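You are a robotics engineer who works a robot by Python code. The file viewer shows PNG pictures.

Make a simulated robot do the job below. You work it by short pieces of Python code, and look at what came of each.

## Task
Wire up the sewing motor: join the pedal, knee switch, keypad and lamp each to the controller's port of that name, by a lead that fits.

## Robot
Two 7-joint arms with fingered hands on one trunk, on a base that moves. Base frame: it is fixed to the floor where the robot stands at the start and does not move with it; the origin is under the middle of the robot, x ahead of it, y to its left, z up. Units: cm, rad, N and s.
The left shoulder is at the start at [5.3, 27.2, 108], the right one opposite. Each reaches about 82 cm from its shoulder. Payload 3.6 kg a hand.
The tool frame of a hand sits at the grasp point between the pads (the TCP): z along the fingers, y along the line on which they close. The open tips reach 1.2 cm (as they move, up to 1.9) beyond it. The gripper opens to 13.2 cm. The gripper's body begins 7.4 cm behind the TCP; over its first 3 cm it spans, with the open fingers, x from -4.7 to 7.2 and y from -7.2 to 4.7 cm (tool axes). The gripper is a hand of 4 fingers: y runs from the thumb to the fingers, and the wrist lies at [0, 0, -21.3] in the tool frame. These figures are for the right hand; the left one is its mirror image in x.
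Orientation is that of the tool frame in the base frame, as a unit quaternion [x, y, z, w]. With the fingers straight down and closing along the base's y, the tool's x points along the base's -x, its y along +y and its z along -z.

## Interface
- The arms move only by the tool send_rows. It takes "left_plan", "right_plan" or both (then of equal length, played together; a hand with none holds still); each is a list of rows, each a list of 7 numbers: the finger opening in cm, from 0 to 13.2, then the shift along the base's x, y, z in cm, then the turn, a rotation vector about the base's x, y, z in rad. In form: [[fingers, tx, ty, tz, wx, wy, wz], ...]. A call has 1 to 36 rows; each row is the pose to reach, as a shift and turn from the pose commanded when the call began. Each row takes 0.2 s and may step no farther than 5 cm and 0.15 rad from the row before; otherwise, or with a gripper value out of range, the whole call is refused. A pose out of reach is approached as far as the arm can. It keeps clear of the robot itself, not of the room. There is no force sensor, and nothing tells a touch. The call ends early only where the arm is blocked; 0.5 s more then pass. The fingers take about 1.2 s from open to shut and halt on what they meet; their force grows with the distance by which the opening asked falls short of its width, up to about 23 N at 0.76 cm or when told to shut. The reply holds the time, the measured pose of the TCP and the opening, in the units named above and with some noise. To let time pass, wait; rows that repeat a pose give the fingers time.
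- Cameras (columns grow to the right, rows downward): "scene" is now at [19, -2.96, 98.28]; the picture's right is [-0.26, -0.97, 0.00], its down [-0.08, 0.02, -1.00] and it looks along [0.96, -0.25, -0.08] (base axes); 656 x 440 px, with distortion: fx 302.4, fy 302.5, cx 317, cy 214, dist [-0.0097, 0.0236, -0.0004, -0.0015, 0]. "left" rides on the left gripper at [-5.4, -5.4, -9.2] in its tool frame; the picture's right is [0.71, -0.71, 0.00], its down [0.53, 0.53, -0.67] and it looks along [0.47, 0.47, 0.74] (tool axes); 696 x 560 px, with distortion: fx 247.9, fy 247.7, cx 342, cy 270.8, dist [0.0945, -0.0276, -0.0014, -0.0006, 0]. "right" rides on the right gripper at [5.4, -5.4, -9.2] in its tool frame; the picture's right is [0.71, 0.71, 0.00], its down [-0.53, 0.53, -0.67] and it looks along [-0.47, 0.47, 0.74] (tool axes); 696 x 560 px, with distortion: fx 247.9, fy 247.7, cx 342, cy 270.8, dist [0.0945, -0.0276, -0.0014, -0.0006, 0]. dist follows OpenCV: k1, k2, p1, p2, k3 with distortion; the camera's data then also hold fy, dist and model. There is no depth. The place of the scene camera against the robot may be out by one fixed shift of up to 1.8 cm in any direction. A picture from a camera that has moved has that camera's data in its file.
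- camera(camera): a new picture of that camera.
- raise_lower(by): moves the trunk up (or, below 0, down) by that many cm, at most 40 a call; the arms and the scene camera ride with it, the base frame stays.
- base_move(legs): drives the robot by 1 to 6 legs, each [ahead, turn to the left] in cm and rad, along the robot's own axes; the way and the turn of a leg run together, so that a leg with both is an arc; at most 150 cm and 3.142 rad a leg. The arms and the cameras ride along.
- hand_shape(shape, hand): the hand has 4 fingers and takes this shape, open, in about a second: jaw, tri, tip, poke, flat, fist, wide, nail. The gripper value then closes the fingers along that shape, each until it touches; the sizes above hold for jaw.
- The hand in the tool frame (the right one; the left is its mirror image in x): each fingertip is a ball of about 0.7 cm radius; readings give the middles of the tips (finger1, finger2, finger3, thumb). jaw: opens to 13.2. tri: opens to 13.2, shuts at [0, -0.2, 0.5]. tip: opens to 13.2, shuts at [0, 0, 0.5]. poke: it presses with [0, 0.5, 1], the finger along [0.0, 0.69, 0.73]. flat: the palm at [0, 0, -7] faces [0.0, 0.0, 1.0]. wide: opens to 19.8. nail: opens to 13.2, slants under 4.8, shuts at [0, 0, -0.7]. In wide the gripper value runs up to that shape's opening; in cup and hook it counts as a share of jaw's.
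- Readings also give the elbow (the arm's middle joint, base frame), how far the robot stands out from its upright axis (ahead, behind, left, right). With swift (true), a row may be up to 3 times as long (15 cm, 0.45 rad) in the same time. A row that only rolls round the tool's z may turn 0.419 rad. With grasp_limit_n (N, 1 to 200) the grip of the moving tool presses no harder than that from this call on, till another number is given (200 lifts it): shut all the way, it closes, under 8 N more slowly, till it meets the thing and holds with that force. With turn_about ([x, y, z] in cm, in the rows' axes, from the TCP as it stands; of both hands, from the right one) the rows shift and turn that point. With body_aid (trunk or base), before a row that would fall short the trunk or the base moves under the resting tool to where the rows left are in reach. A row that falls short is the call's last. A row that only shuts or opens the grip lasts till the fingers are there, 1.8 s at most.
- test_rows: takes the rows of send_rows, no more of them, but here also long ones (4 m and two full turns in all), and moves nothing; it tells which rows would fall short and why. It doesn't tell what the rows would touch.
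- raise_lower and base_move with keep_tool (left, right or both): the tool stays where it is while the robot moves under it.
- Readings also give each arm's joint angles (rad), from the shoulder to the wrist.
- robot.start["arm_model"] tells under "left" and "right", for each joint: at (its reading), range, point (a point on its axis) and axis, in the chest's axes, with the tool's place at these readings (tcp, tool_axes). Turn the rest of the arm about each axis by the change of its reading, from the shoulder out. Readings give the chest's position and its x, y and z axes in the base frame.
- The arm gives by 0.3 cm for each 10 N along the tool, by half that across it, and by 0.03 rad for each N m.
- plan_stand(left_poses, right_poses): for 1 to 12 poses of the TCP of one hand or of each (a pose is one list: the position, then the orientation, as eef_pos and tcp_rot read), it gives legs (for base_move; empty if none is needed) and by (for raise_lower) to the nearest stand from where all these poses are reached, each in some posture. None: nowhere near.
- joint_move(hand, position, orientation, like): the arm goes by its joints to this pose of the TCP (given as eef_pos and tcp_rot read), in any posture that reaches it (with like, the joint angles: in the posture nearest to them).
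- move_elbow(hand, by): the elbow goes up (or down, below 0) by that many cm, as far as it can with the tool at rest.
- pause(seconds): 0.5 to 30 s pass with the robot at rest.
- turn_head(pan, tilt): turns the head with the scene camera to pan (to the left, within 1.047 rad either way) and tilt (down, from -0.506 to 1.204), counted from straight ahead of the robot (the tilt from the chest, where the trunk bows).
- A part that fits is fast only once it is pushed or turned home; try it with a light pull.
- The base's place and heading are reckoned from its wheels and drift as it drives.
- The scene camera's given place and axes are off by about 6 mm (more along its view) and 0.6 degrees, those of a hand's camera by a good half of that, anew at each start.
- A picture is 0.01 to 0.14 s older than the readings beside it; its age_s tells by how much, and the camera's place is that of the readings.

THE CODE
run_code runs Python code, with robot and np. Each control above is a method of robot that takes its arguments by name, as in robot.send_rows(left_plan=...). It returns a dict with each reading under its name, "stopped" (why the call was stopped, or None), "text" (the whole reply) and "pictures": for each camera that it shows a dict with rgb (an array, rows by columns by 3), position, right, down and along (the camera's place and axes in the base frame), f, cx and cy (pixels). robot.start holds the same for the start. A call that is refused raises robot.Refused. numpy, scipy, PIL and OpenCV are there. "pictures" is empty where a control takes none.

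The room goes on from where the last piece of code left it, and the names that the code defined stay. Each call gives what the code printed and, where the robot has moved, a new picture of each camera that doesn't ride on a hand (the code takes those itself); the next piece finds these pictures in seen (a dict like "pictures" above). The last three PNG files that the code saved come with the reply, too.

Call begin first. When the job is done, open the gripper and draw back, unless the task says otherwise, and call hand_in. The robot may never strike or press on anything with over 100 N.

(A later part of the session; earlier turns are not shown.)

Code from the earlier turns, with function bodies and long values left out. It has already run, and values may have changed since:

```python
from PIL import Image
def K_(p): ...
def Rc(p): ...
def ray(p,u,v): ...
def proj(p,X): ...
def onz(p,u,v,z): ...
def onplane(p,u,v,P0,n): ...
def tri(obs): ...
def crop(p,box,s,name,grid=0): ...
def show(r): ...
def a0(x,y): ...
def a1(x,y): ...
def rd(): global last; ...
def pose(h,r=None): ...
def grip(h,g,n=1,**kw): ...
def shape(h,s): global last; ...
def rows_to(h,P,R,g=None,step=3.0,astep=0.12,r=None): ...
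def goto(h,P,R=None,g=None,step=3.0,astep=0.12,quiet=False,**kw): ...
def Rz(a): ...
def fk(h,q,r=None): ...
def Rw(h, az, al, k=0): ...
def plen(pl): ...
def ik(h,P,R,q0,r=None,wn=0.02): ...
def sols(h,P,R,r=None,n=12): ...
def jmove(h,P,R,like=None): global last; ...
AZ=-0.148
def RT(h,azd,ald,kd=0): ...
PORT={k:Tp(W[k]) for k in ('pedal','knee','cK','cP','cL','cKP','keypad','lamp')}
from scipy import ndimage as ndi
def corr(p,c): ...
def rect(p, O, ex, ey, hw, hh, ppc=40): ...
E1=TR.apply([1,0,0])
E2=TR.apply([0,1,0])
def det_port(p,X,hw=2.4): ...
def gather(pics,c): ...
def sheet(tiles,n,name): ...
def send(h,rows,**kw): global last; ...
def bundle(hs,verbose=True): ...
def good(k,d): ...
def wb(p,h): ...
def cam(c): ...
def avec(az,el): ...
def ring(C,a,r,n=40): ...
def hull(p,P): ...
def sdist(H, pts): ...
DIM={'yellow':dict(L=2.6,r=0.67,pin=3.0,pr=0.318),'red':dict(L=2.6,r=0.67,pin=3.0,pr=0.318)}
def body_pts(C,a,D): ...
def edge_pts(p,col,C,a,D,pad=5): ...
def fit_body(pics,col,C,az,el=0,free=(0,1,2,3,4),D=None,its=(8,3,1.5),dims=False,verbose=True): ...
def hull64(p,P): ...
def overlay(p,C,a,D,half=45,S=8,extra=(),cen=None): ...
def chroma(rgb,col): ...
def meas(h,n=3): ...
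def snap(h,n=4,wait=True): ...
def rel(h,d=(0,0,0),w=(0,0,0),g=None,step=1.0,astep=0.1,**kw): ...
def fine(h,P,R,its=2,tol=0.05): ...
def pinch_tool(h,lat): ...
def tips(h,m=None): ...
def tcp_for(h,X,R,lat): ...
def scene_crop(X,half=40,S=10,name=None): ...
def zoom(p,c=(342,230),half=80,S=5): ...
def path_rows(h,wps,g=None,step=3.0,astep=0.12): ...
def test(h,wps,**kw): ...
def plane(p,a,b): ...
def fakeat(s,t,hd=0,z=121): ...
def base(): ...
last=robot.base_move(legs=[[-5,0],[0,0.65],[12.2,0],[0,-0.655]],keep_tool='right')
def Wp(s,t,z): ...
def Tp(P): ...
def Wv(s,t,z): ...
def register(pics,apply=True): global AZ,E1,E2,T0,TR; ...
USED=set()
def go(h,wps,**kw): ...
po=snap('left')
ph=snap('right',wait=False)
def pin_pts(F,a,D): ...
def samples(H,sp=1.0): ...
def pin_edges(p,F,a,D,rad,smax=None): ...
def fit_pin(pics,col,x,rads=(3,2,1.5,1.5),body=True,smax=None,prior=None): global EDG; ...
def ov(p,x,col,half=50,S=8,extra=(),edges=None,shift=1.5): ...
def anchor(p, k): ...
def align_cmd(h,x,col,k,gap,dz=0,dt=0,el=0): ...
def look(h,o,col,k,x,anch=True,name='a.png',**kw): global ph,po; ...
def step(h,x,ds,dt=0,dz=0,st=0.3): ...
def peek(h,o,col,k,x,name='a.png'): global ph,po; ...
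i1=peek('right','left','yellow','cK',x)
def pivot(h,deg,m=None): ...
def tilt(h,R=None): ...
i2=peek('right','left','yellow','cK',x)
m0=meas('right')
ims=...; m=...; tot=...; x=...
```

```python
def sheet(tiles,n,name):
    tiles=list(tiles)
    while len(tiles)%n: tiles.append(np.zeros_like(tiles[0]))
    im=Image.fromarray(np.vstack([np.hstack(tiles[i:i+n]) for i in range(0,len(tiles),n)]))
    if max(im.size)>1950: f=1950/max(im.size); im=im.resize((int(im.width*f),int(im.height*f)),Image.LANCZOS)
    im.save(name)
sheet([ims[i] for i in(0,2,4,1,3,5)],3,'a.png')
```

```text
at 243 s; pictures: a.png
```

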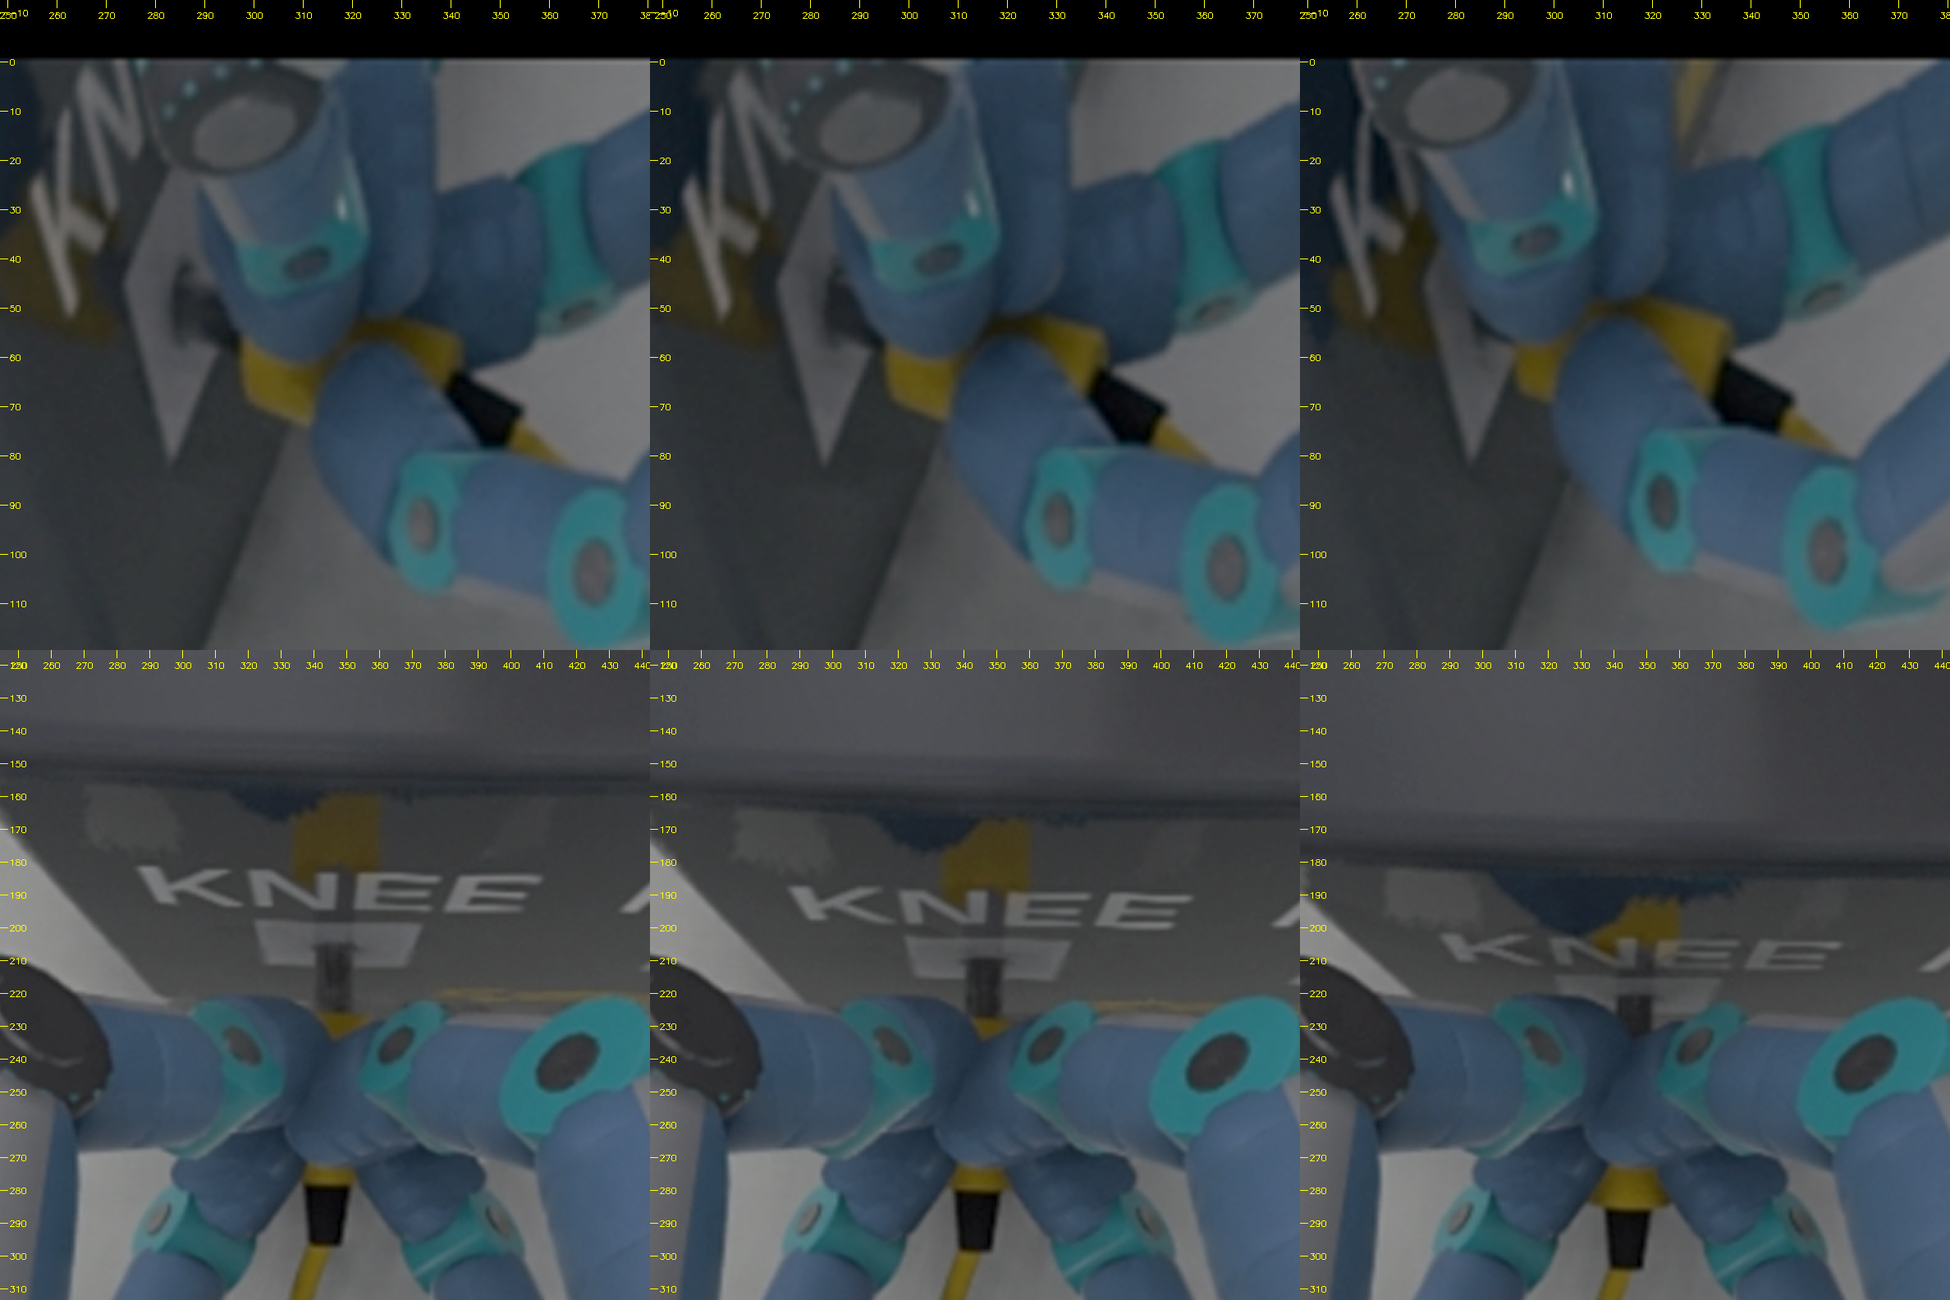

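```python
rel('right',Wv(-0.35,0,0),step=0.2)
m=meas('right'); print(Tp(m[0]),tips('right',m))
send('right',[[2.7,0,0,0,0,0,0],[2.7,*Wv(-0.3,0,0),0,0,0],[3.2,*Wv(-0.8,0,0),0,0,0],[3.6,*Wv(-1.4,0,0),0,0,0],[3.6,*Wv(-2.0,0,0),0,0,0]])
m=meas('right'); print(Tp(m[0]),tips('right',m))
po=snap('left');ph=snap('right',wait=False)
x=np.r_[Wp(91.3,PORT['cK'][1],84.44),AZ,0]
xb=fit_body([po,ph],'yellow',x[:3]-E1*1.3,AZ,its=(5,3,1.5))
x=np.r_[xb[:3]+avec(*xb[3:5])*1.3,xb[3:5]]; print('face',Tp(x[:3])-PORT['cK'])
sheet([ov(p,x,'yellow',extra=[Wp(*PORT['cK'])],half=50,S=8,shift=-1) for p in(po,ph)],2,'a.png')
```

```text
[90.18 -5.3  85.86] [[89.99 -5.37 86.03]
 [89.7  -6.38 84.76]
 [89.73 -4.45 85.02]
 [90.58 -4.63 86.32]]
[88.28 -5.32 85.59] [[90.05 -7.06 86.34]
 [87.48 -7.01 83.9 ]
 [87.33 -3.55 84.06]
 [89.96 -3.56 86.44]]
fit [90.085, -5.408, 84.344] az -0.22 el -0.09 L,r [2.6, 0.65] rms 0.65 [116, 304]
face [-0.63  0.14 -0.1 ]
at 250 s; pictures: scene, a.png
```

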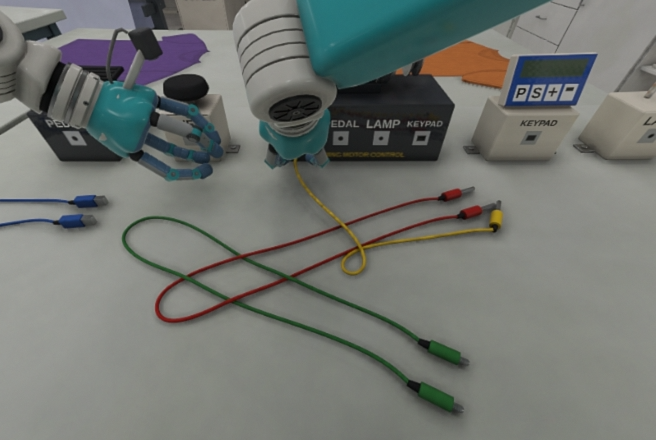

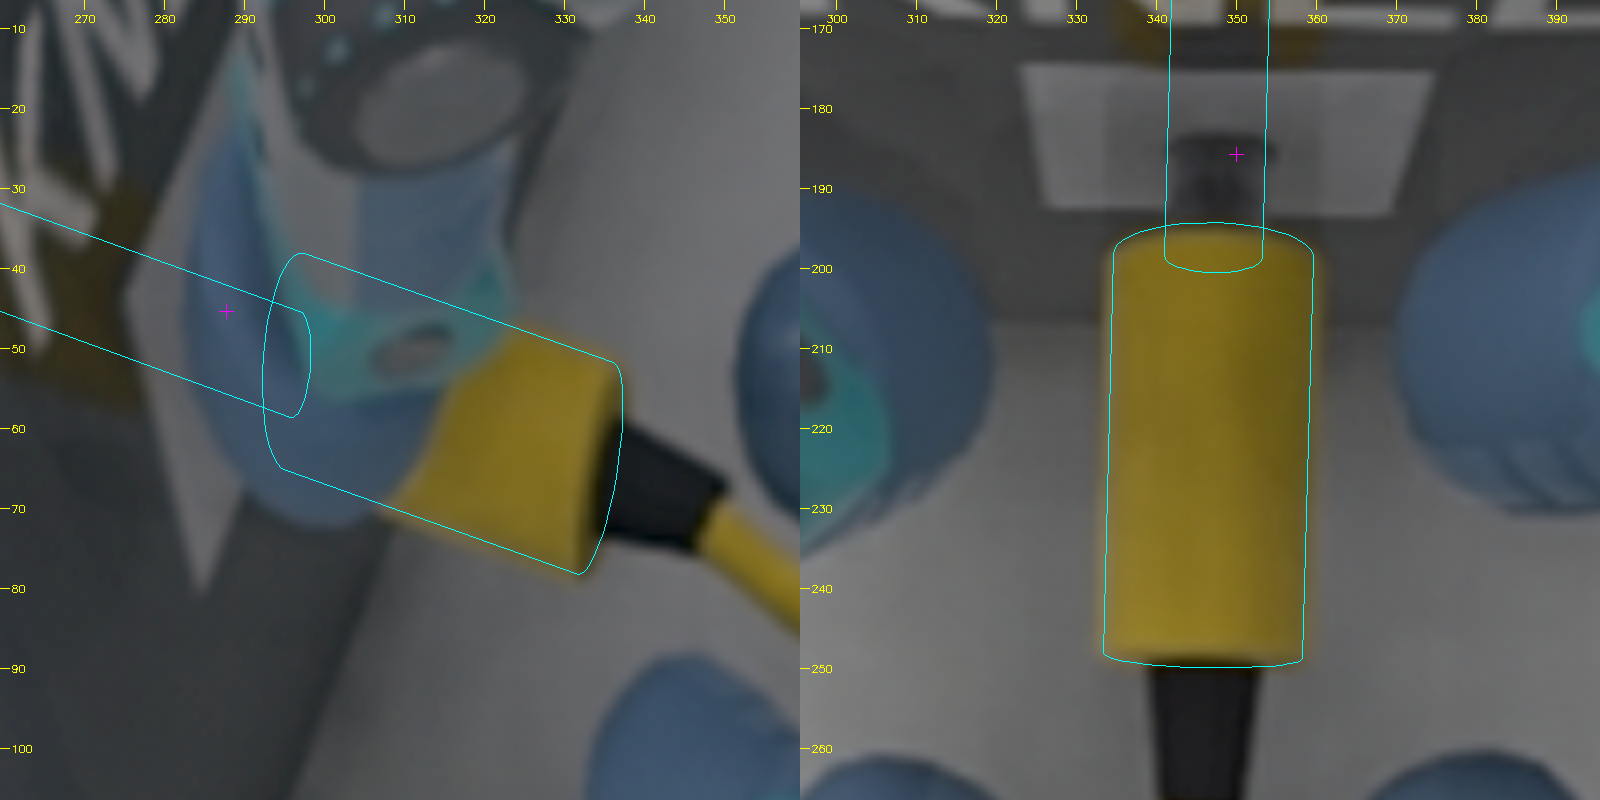

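```python
h='right'; Rp=RT(h,0,55); tk=PORT['cK'][1]+0.1
Xq=Wp(88.77-0.95,tk,84.38+0.2)
Pq=tcp_for(h,Xq,Rp,0.8)
go(h,[(Pq,Rp)],step=0.5,astep=0.04)
m=fine(h,Pq,Rp,its=1)
grip(h,2.2); grip(h,1.0,n=2)
m=meas(h); print(tips(h,m),m[2].ravel(),last['right_finger_gap'])
peek('right','left','yellow','cK',x);
```

```text
right at [87.75 -5.62 85.87] err 0.41 0.004 q [1.365, 0.131, -1.799, 1.286, 0.374, -1.213, -1.93]
fine right residual [-0.16 -0.01  0.23] [0.005, 0.001, 0.001]
[[88.47 -5.92 85.72]
 [87.81 -6.17 84.47]
 [87.74 -4.47 84.48]
 [88.52 -4.77 85.65]] [ 0.86 -0.01  0.34  0.04  1.15  0.51 -1.18 -0.03  0.44  0.03 -0.81  0.42] 0.87
at 259 s; pictures: scene, a.png
```

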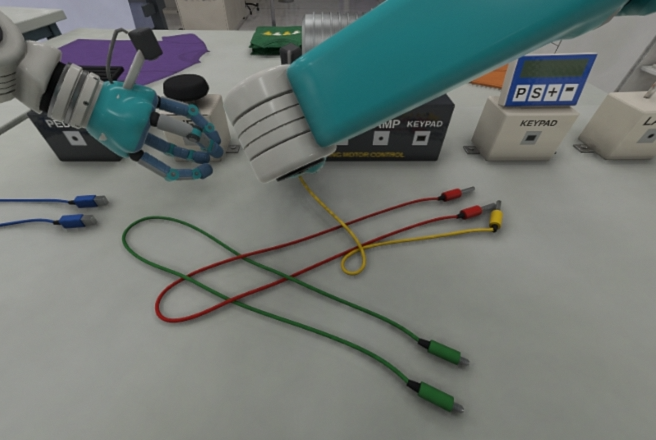

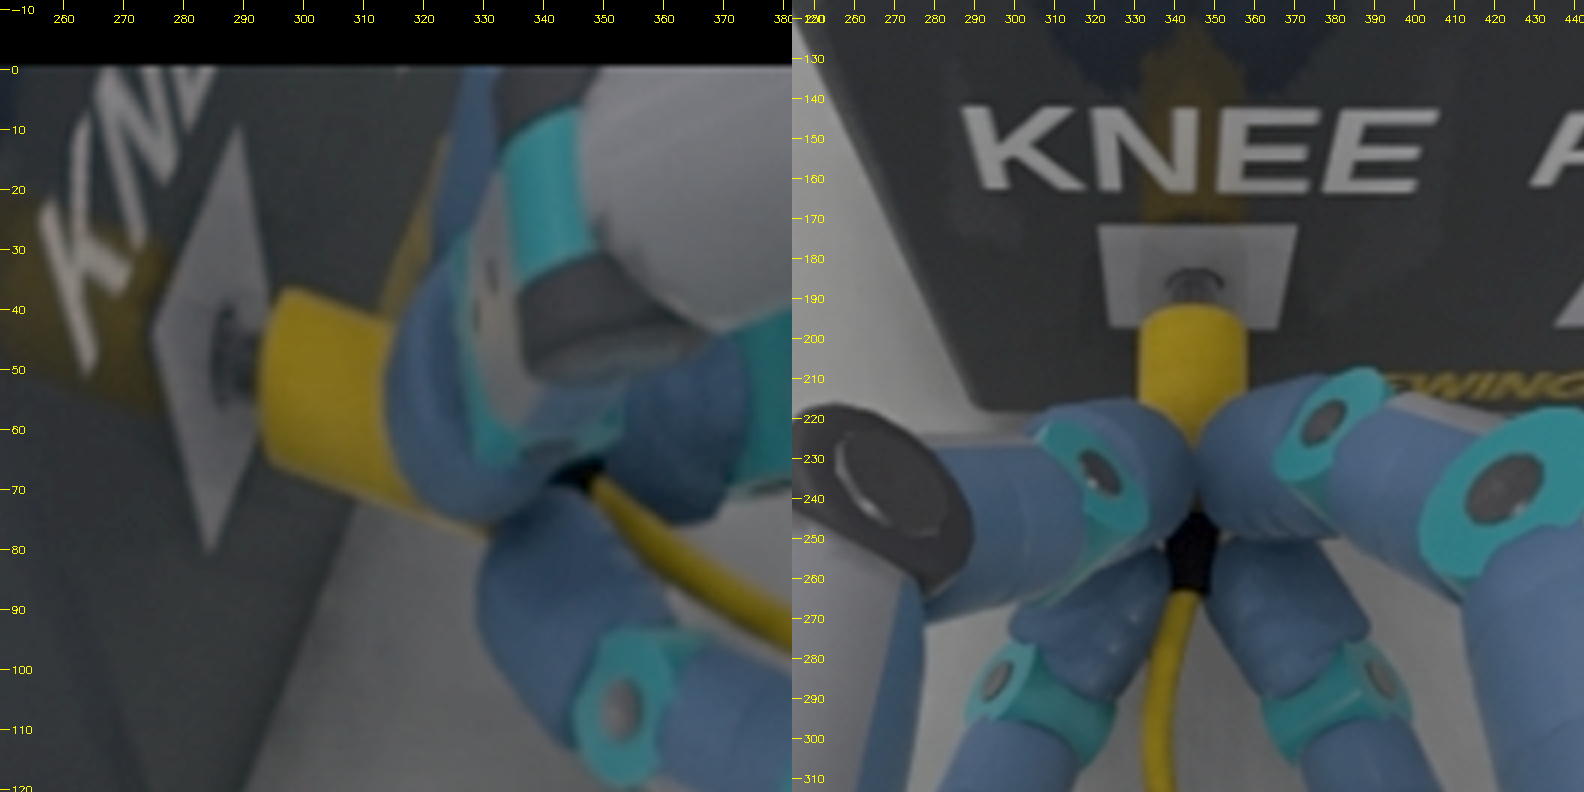

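```python
def face_gap(p,col,k,g0):
    # gap between the plug's front face and the panel, from the front outline of the coloured body, relative to the plate
    D=DIM[col]; X=Wp(*PORT[k]); best=[]
    ch=chroma(p['rgb'],col); o=p['position']
    gs=np.arange(-0.5,2.0,0.01); v=o-X; u=v-E1*(v@E1); u/=np.linalg.norm(u)
    pts=X[None]-E1[None]*gs[:,None]+u[None]*D['r']*(1 if v@E1<0 else 0)*-0+0
    pts=X[None]-E1[None]*gs[:,None]+u[None]*D['r']
    uv=proj(p,pts); val=ndi.map_coordinates(ch,[uv[:,1],uv[:,0]],order=1)
    th=0.5*np.percentile(val,90); i=np.argmax(val>th); return round(gs[i],2)
m0=meas(h); tot=0; ims=[]
print('gap',face_gap(po,'yellow','cK',0.6),face_gap(ph,'yellow','cK',0.6))
for ds in (0.45,0.25,0.25,0.25,0.25):
    rel(h,Wv(ds,0,0),step=0.12); tot+=ds
    m=meas(h,2); ims.append(peek('right','left','yellow','cK',x))
    print(round(tot,2),Tp(m[0])-Tp(m0[0]),'gap',face_gap(po,'yellow','cK',0.6),face_gap(ph,'yellow','cK',0.6),m[2].ravel())
sheet([ims[i][j] for j in(0,1) for i in(0,2,4)],3,'a.png')
```

```text
gap 0.62 0.52
0.45 [ 0.4  -0.17 -0.02] gap 0.62 0.69 [ 1.15 -0.06  0.43  0.    1.22  0.56 -1.17 -0.03  0.61  0.01 -1.21  0.56]
0.7 [ 0.51 -0.06 -0.2 ] gap 0.73 0.65 [ 1.15 -0.06  0.43  0.06  1.17  0.52 -1.19  0.05  0.49  0.01 -1.21  0.56]
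0.95 [ 0.63 -0.18 -0.27] gap 0.7 0.65 [ 1.15 -0.06  0.43 -0.03  1.25  0.55 -1.19  0.05  0.49  0.01 -1.21  0.56]
1.2 [ 0.66 -0.1  -0.05] gap 0.54 -0.5 [ 1.15 -0.06  0.43 -0.03  1.2   0.56 -1.19  0.05  0.49  0.01 -1.21  0.56]
1.45 [ 1.05 -0.19 -0.25] gap -0.5 -0.5 [ 1.15 -0.06  0.43 -0.06  1.25  0.54 -1.19  0.05  0.49  0.01 -1.21  0.56]
at 273 s; pictures: scene, a.png
```

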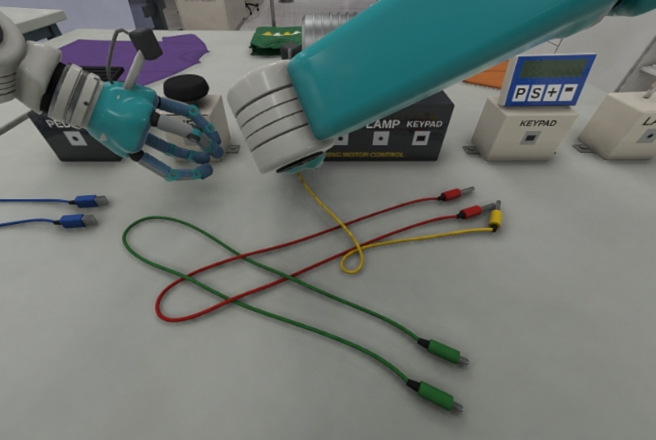

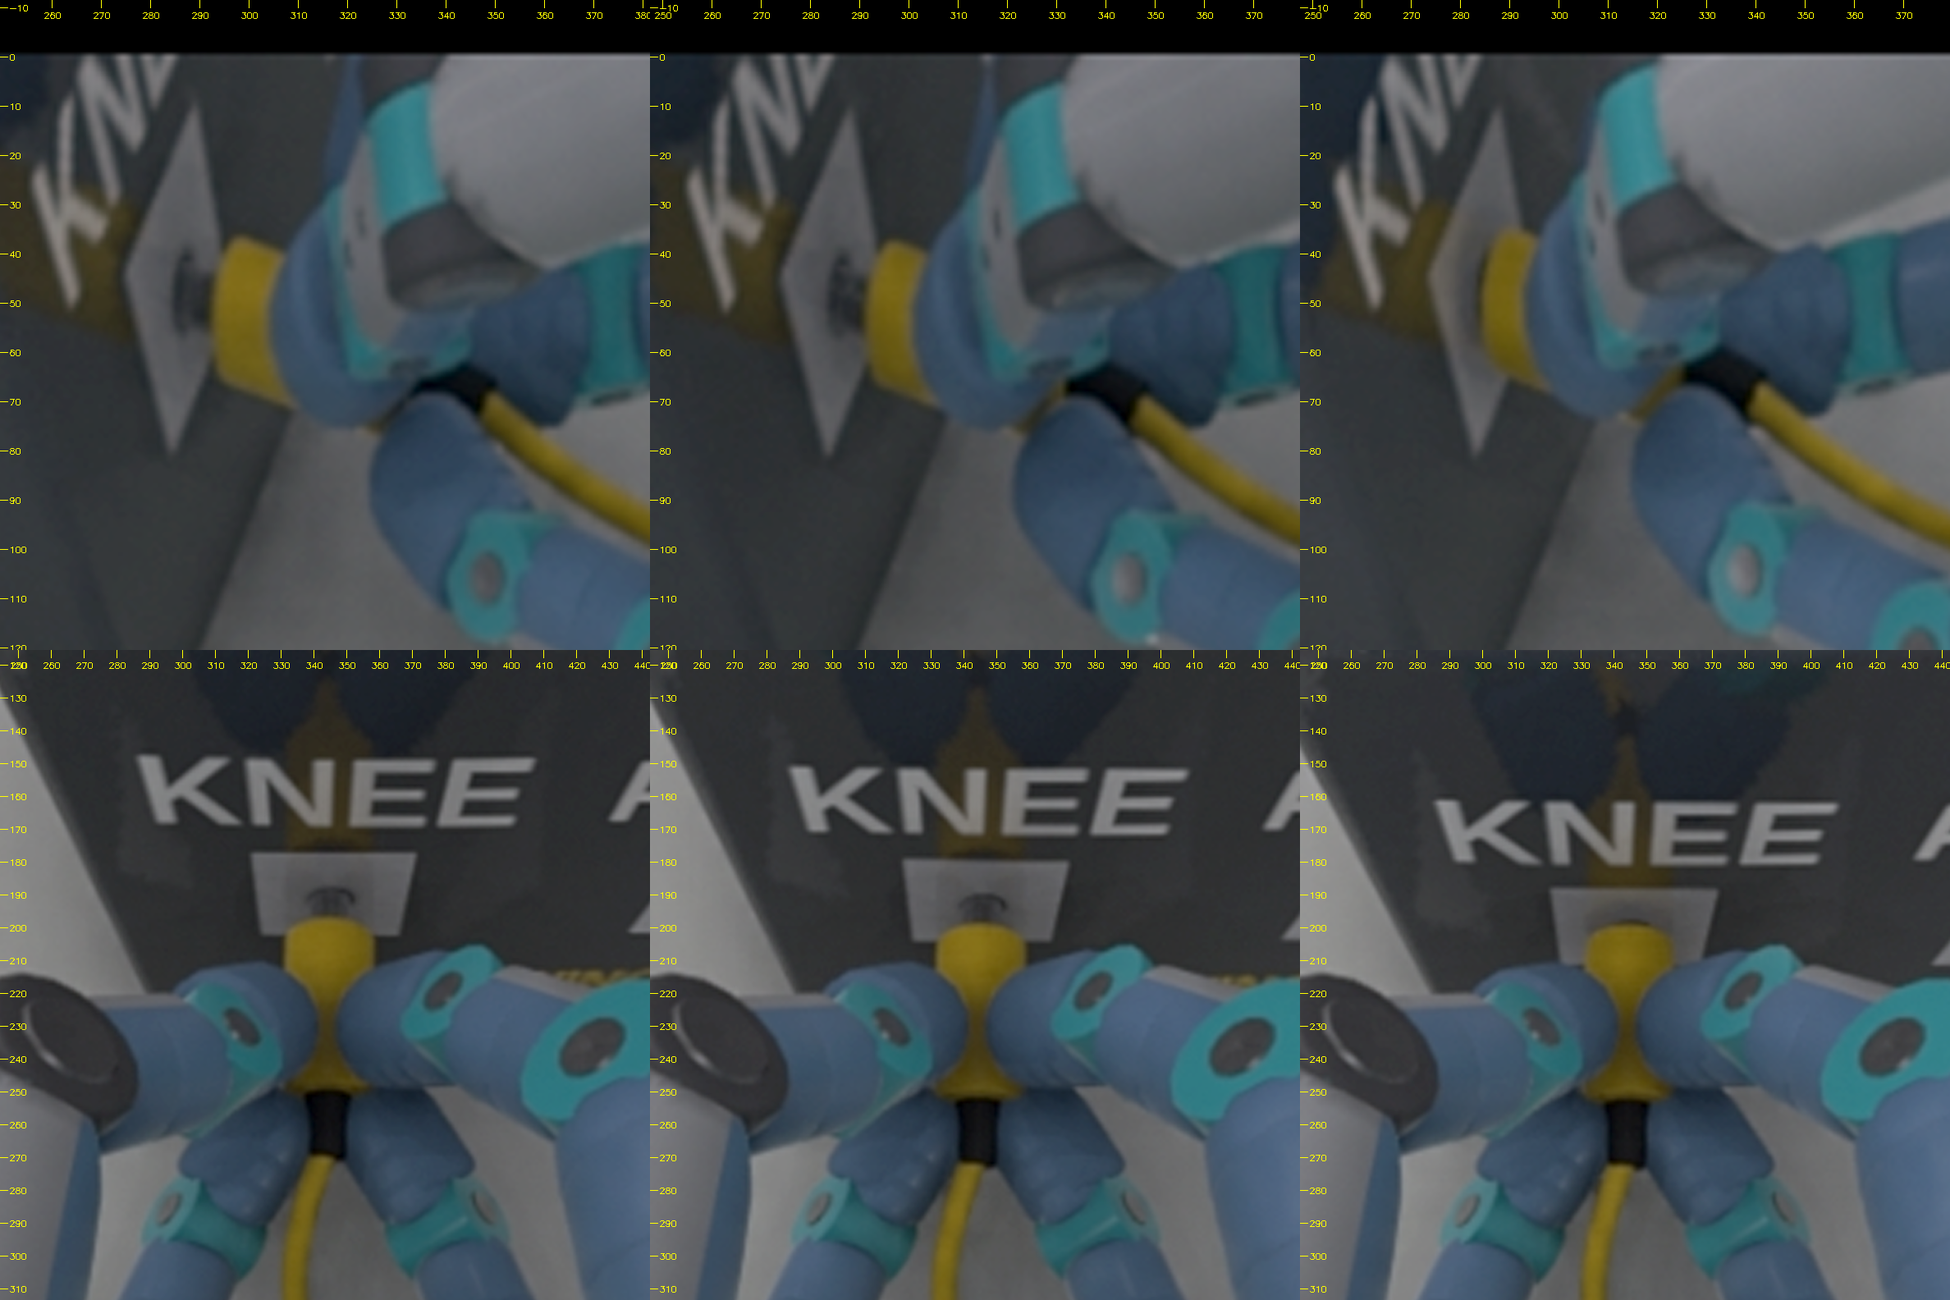

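```python
def front_col(p,col,row,c0,c1):
    v=chroma(p['rgb'],col)[row-1:row+2,c0:c1].mean(0); th=0.6*v.max(); i=np.argmax(v>th); return round(c0+i-1+(th-v[i-1])/(v[i]-v[i-1]),2)
print(front_col(po,'yellow',50,280,310)); ims=[]
for ds in (0.2,0.2):
    rel(h,Wv(ds,0,0),step=0.1); tot+=ds
    m=meas(h,3); ims.append(peek('right','left','yellow','cK',x))
    print(round(tot,2),Tp(m[0])-Tp(m0[0]),front_col(po,'yellow',50,280,310),m[2].ravel())
sheet([ims[i][j] for j in(0,1) for i in(0,1)],2,'a.png')
```

```text
284.47
1.65 [ 1.15  0.03 -0.25] 282.14 [ 1.15 -0.06  0.43 -0.06  1.25  0.54 -1.19  0.05  0.49  0.01 -1.21  0.56]
1.85 [ 1.36 -0.07 -0.22] 280.67 [ 1.15 -0.06  0.43 -0.06  1.25  0.54 -1.18  0.02  0.56  0.01 -1.21  0.56]
at 278 s; pictures: scene, a.png
```

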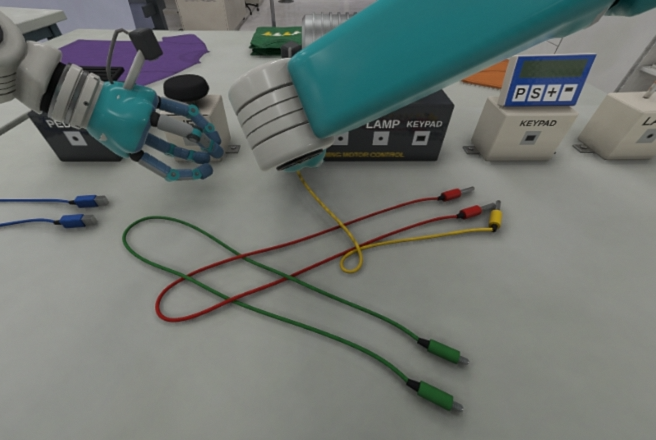

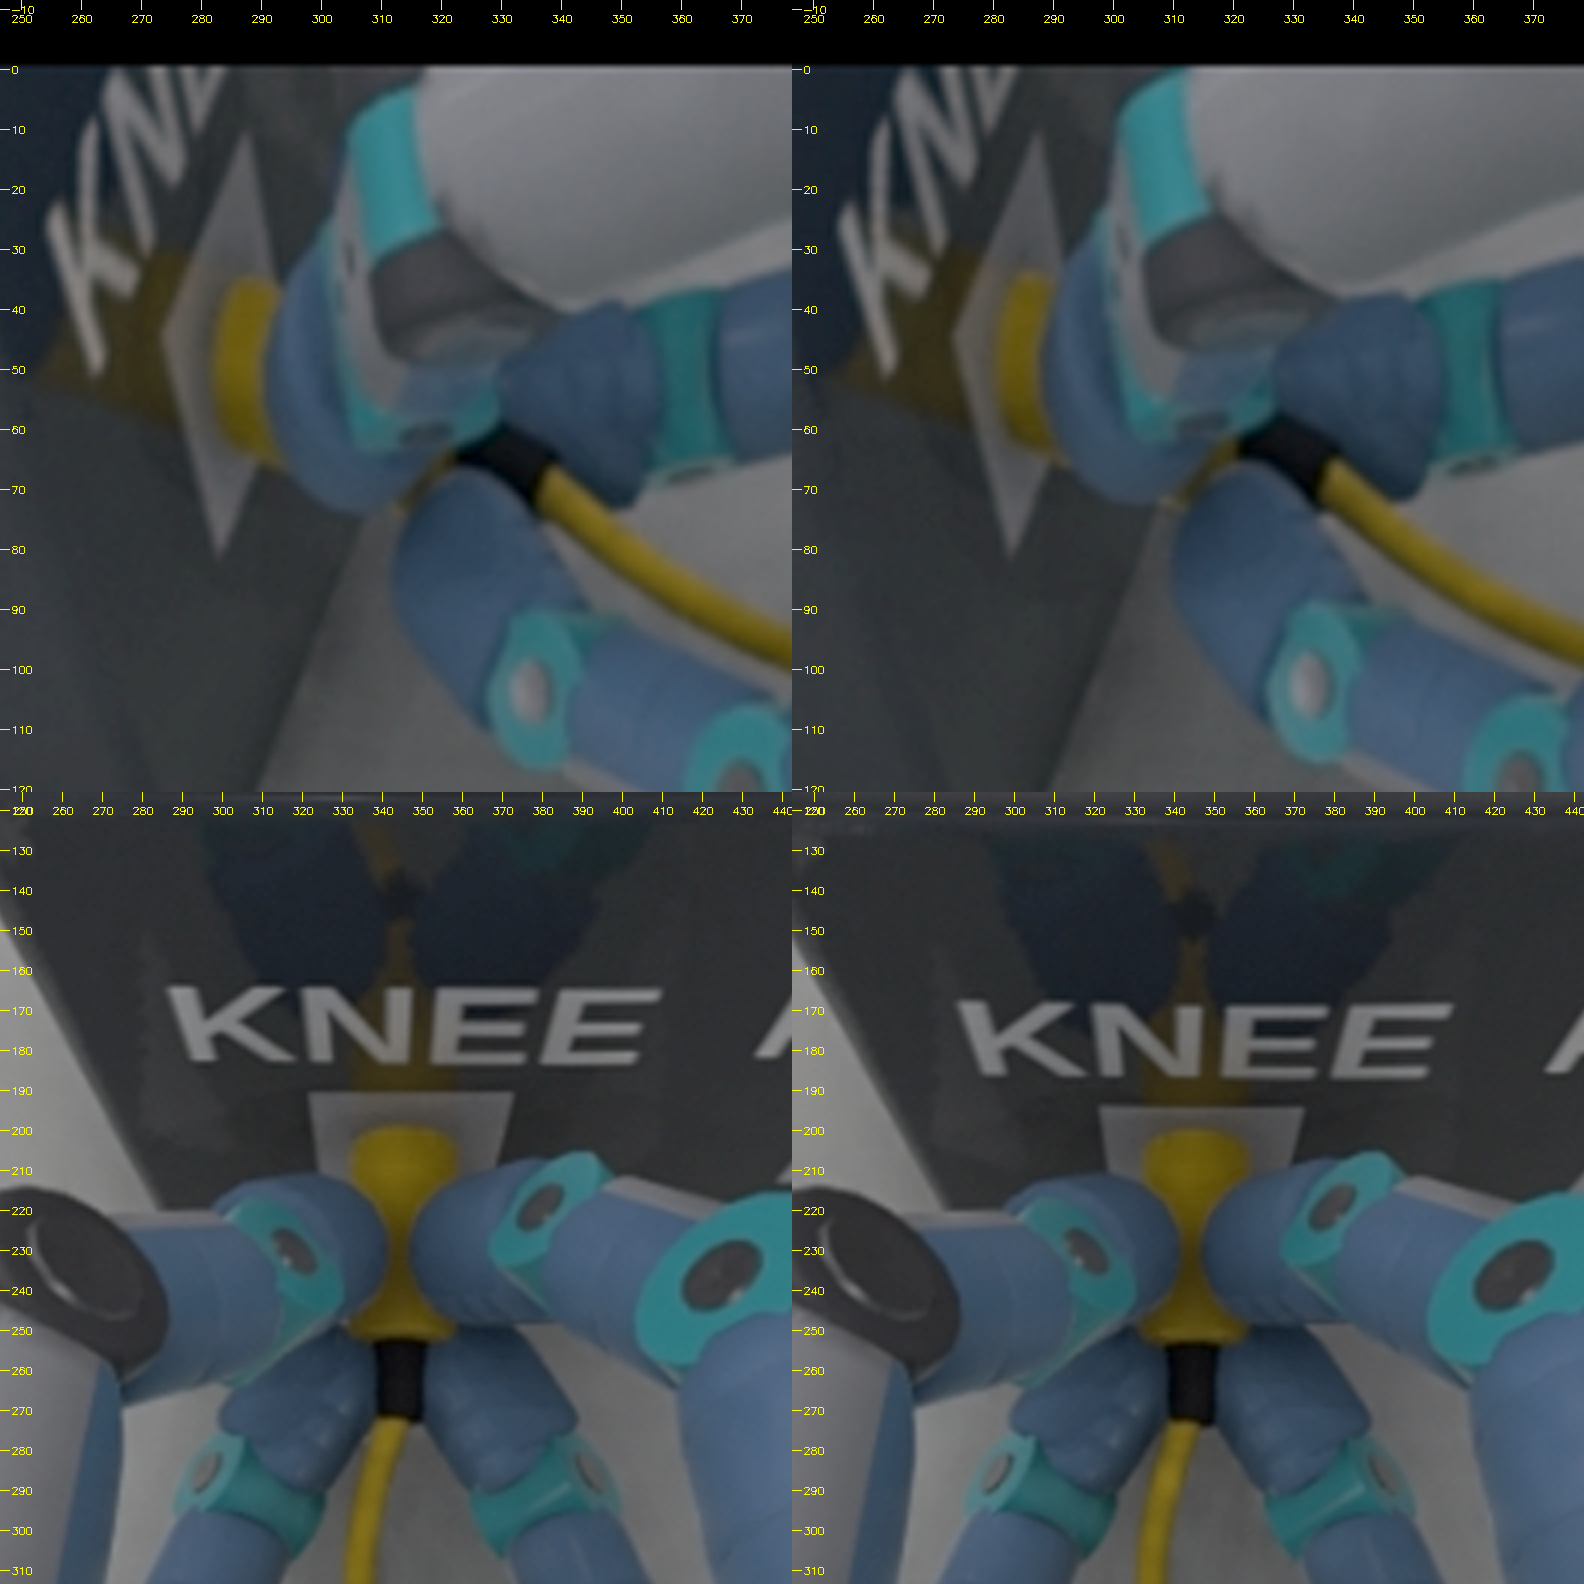

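```python
ims=[]
rel(h,Wv(0.22,0,0),step=0.1); tot+=0.22
m=meas(h,3); ims.append(peek('right','left','yellow','cK',x))
print(round(tot,2),Tp(m[0])-Tp(m0[0]),front_col(po,'yellow',50,274,310),m[2].ravel())
rel(h,Wv(-1.1,0,0),step=0.3)
rel(h,Wv(-0.8,0,0),g=2.6,step=0.4)
m=meas(h,3); ims.append(peek('right','left','yellow','cK',x))
print(Tp(m[0])-Tp(m0[0]),front_col(po,'yellow',50,274,310))
sheet([ims[i][j] for j in(0,1) for i in(0,1)],2,'a.png')
```

```text
2.07 [ 1.4  -0.04 -0.22] 280.13 [ 1.15 -0.06  0.43 -0.06  1.25  0.54 -1.27 -0.02  0.55  0.01 -1.21  0.56]
[ 0.28 -0.09 -0.12] 282.34
at 285 s; pictures: scene, a.png
```

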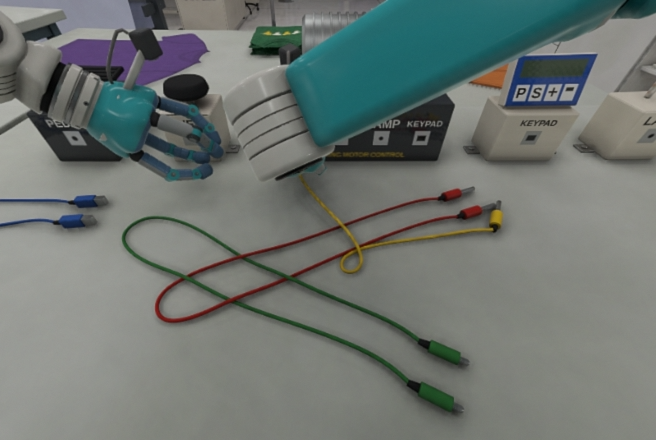

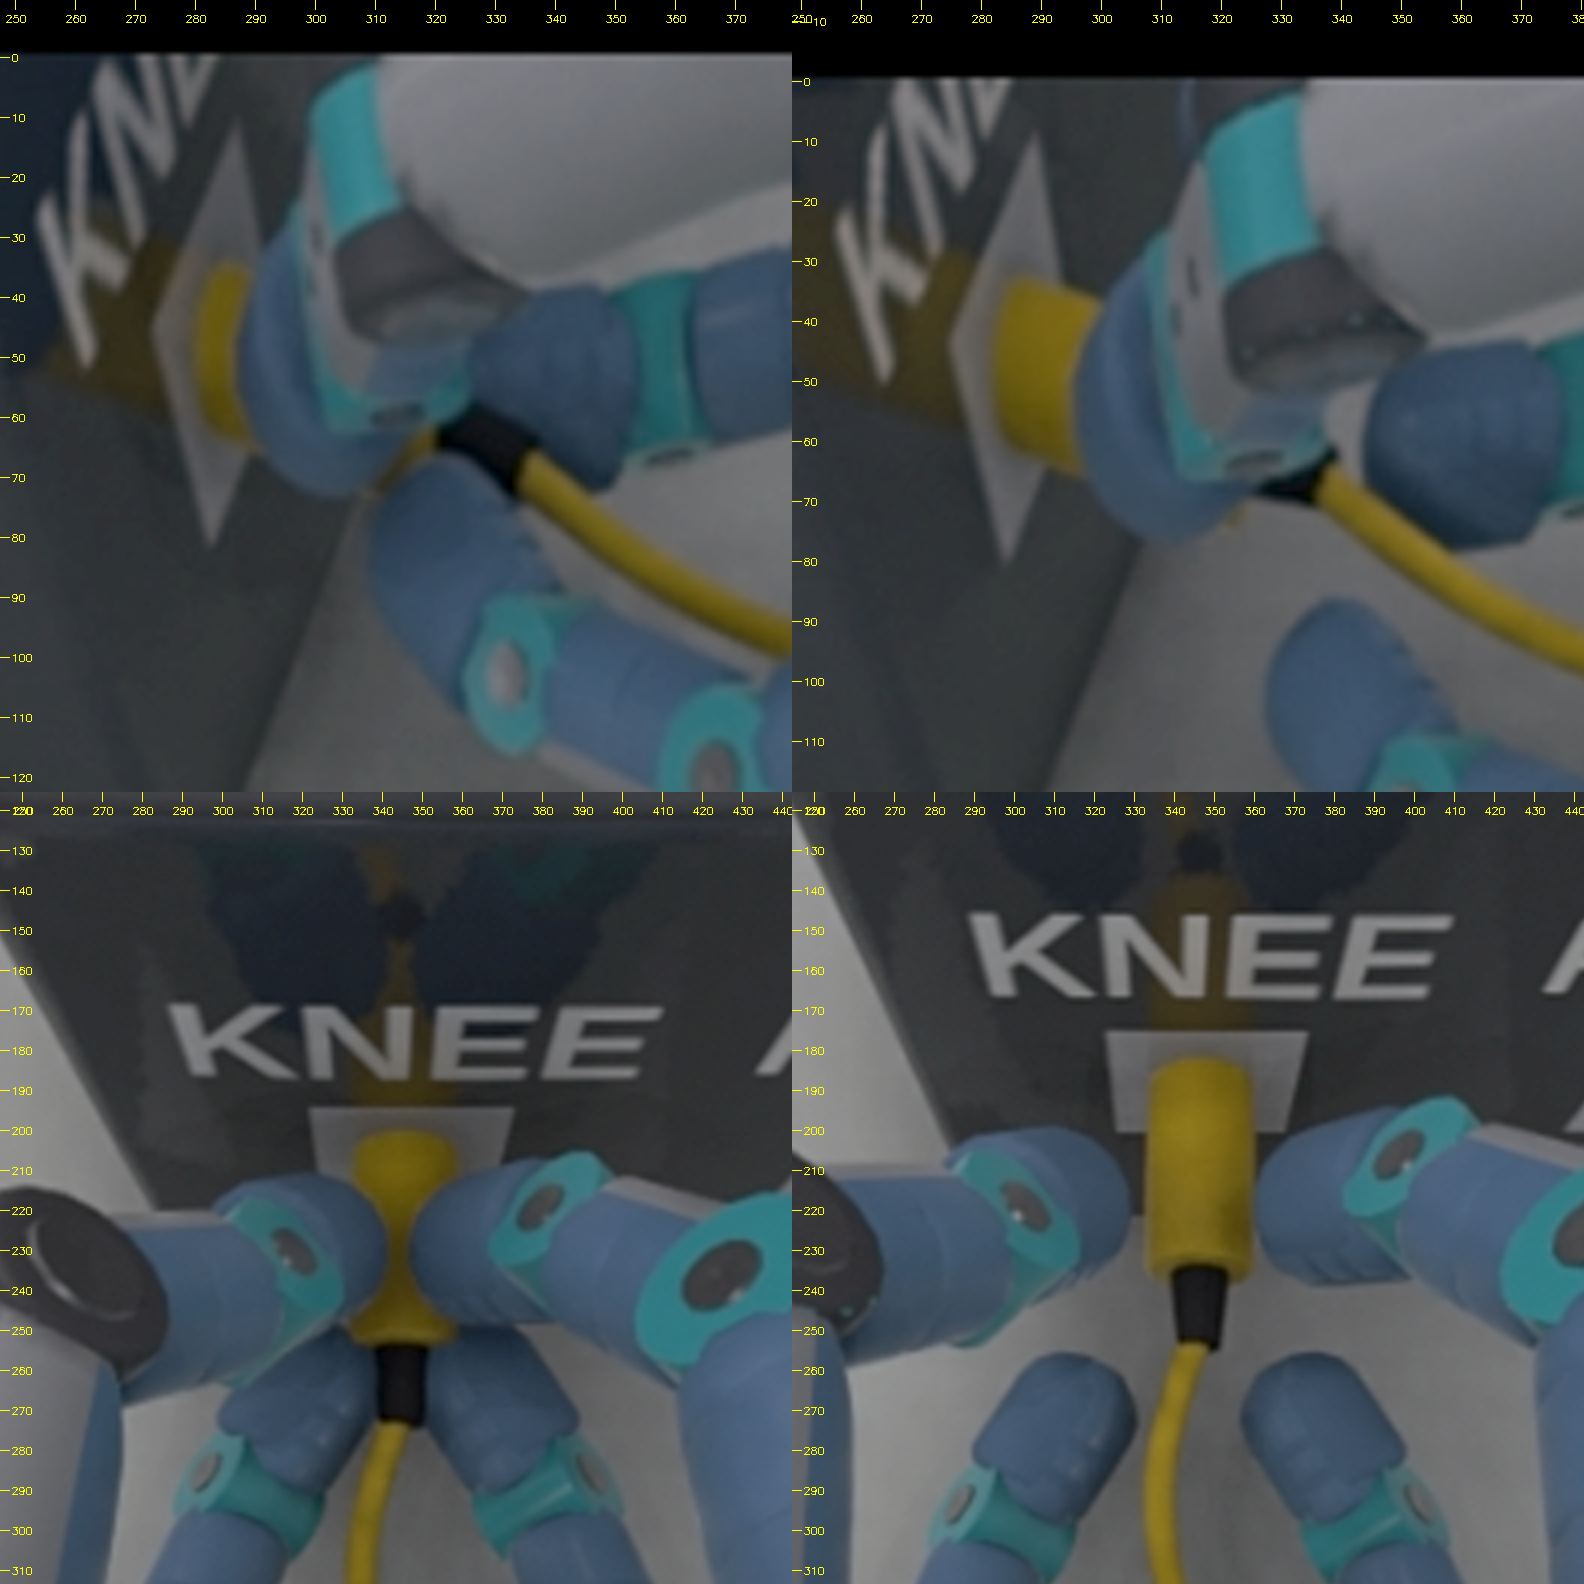

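```python
USED.add('cK')
rel('right',Wv(-2,0,4),step=1.0)
go('right',[(Wp(78,-8,95),RT('right',0,42)),(Wp(77,-27,89),RT('right',-20,42))],g=8,step=2.5)
pr1=snap('right')
go('left',[(Wp(78,14,94),RT('left',-65,45)),(Wp(79,27,88),RT('left',-80,42))],g=8,step=2)
pb1=snap('left')
go('left',[(Wp(80,23,85.5),RT('left',-80,25))],step=1.5)
pb2=snap('left')
sheet([pr1['rgb'],pb1['rgb']],2,'a.png')
sheet([zoom(pb1,proj(pb1,Wp(79.8,22.5,80.6)),80,6),zoom(pb2,proj(pb2,Wp(79.8,22.5,80.6)),80,6)],2,'b.png')
```

```text
right at [ 76.87 -27.1   89.19] err 0.25 0.003 q [1.337, 0.74, -1.763, 2.098, 0.552, -1.548, -1.71]
left at [79.04 26.81 88.24] err 0.31 0.001 q [0.948, 1.286, -1.388, 1.443, -0.702, 0.85, -2.354]
left at [80.07 22.97 85.45] err 0.09 0.007 q [1.196, 1.164, -1.649, 1.538, -1.112, 0.737, -1.864]
at 296 s; pictures: scene, a.png, b.png
```

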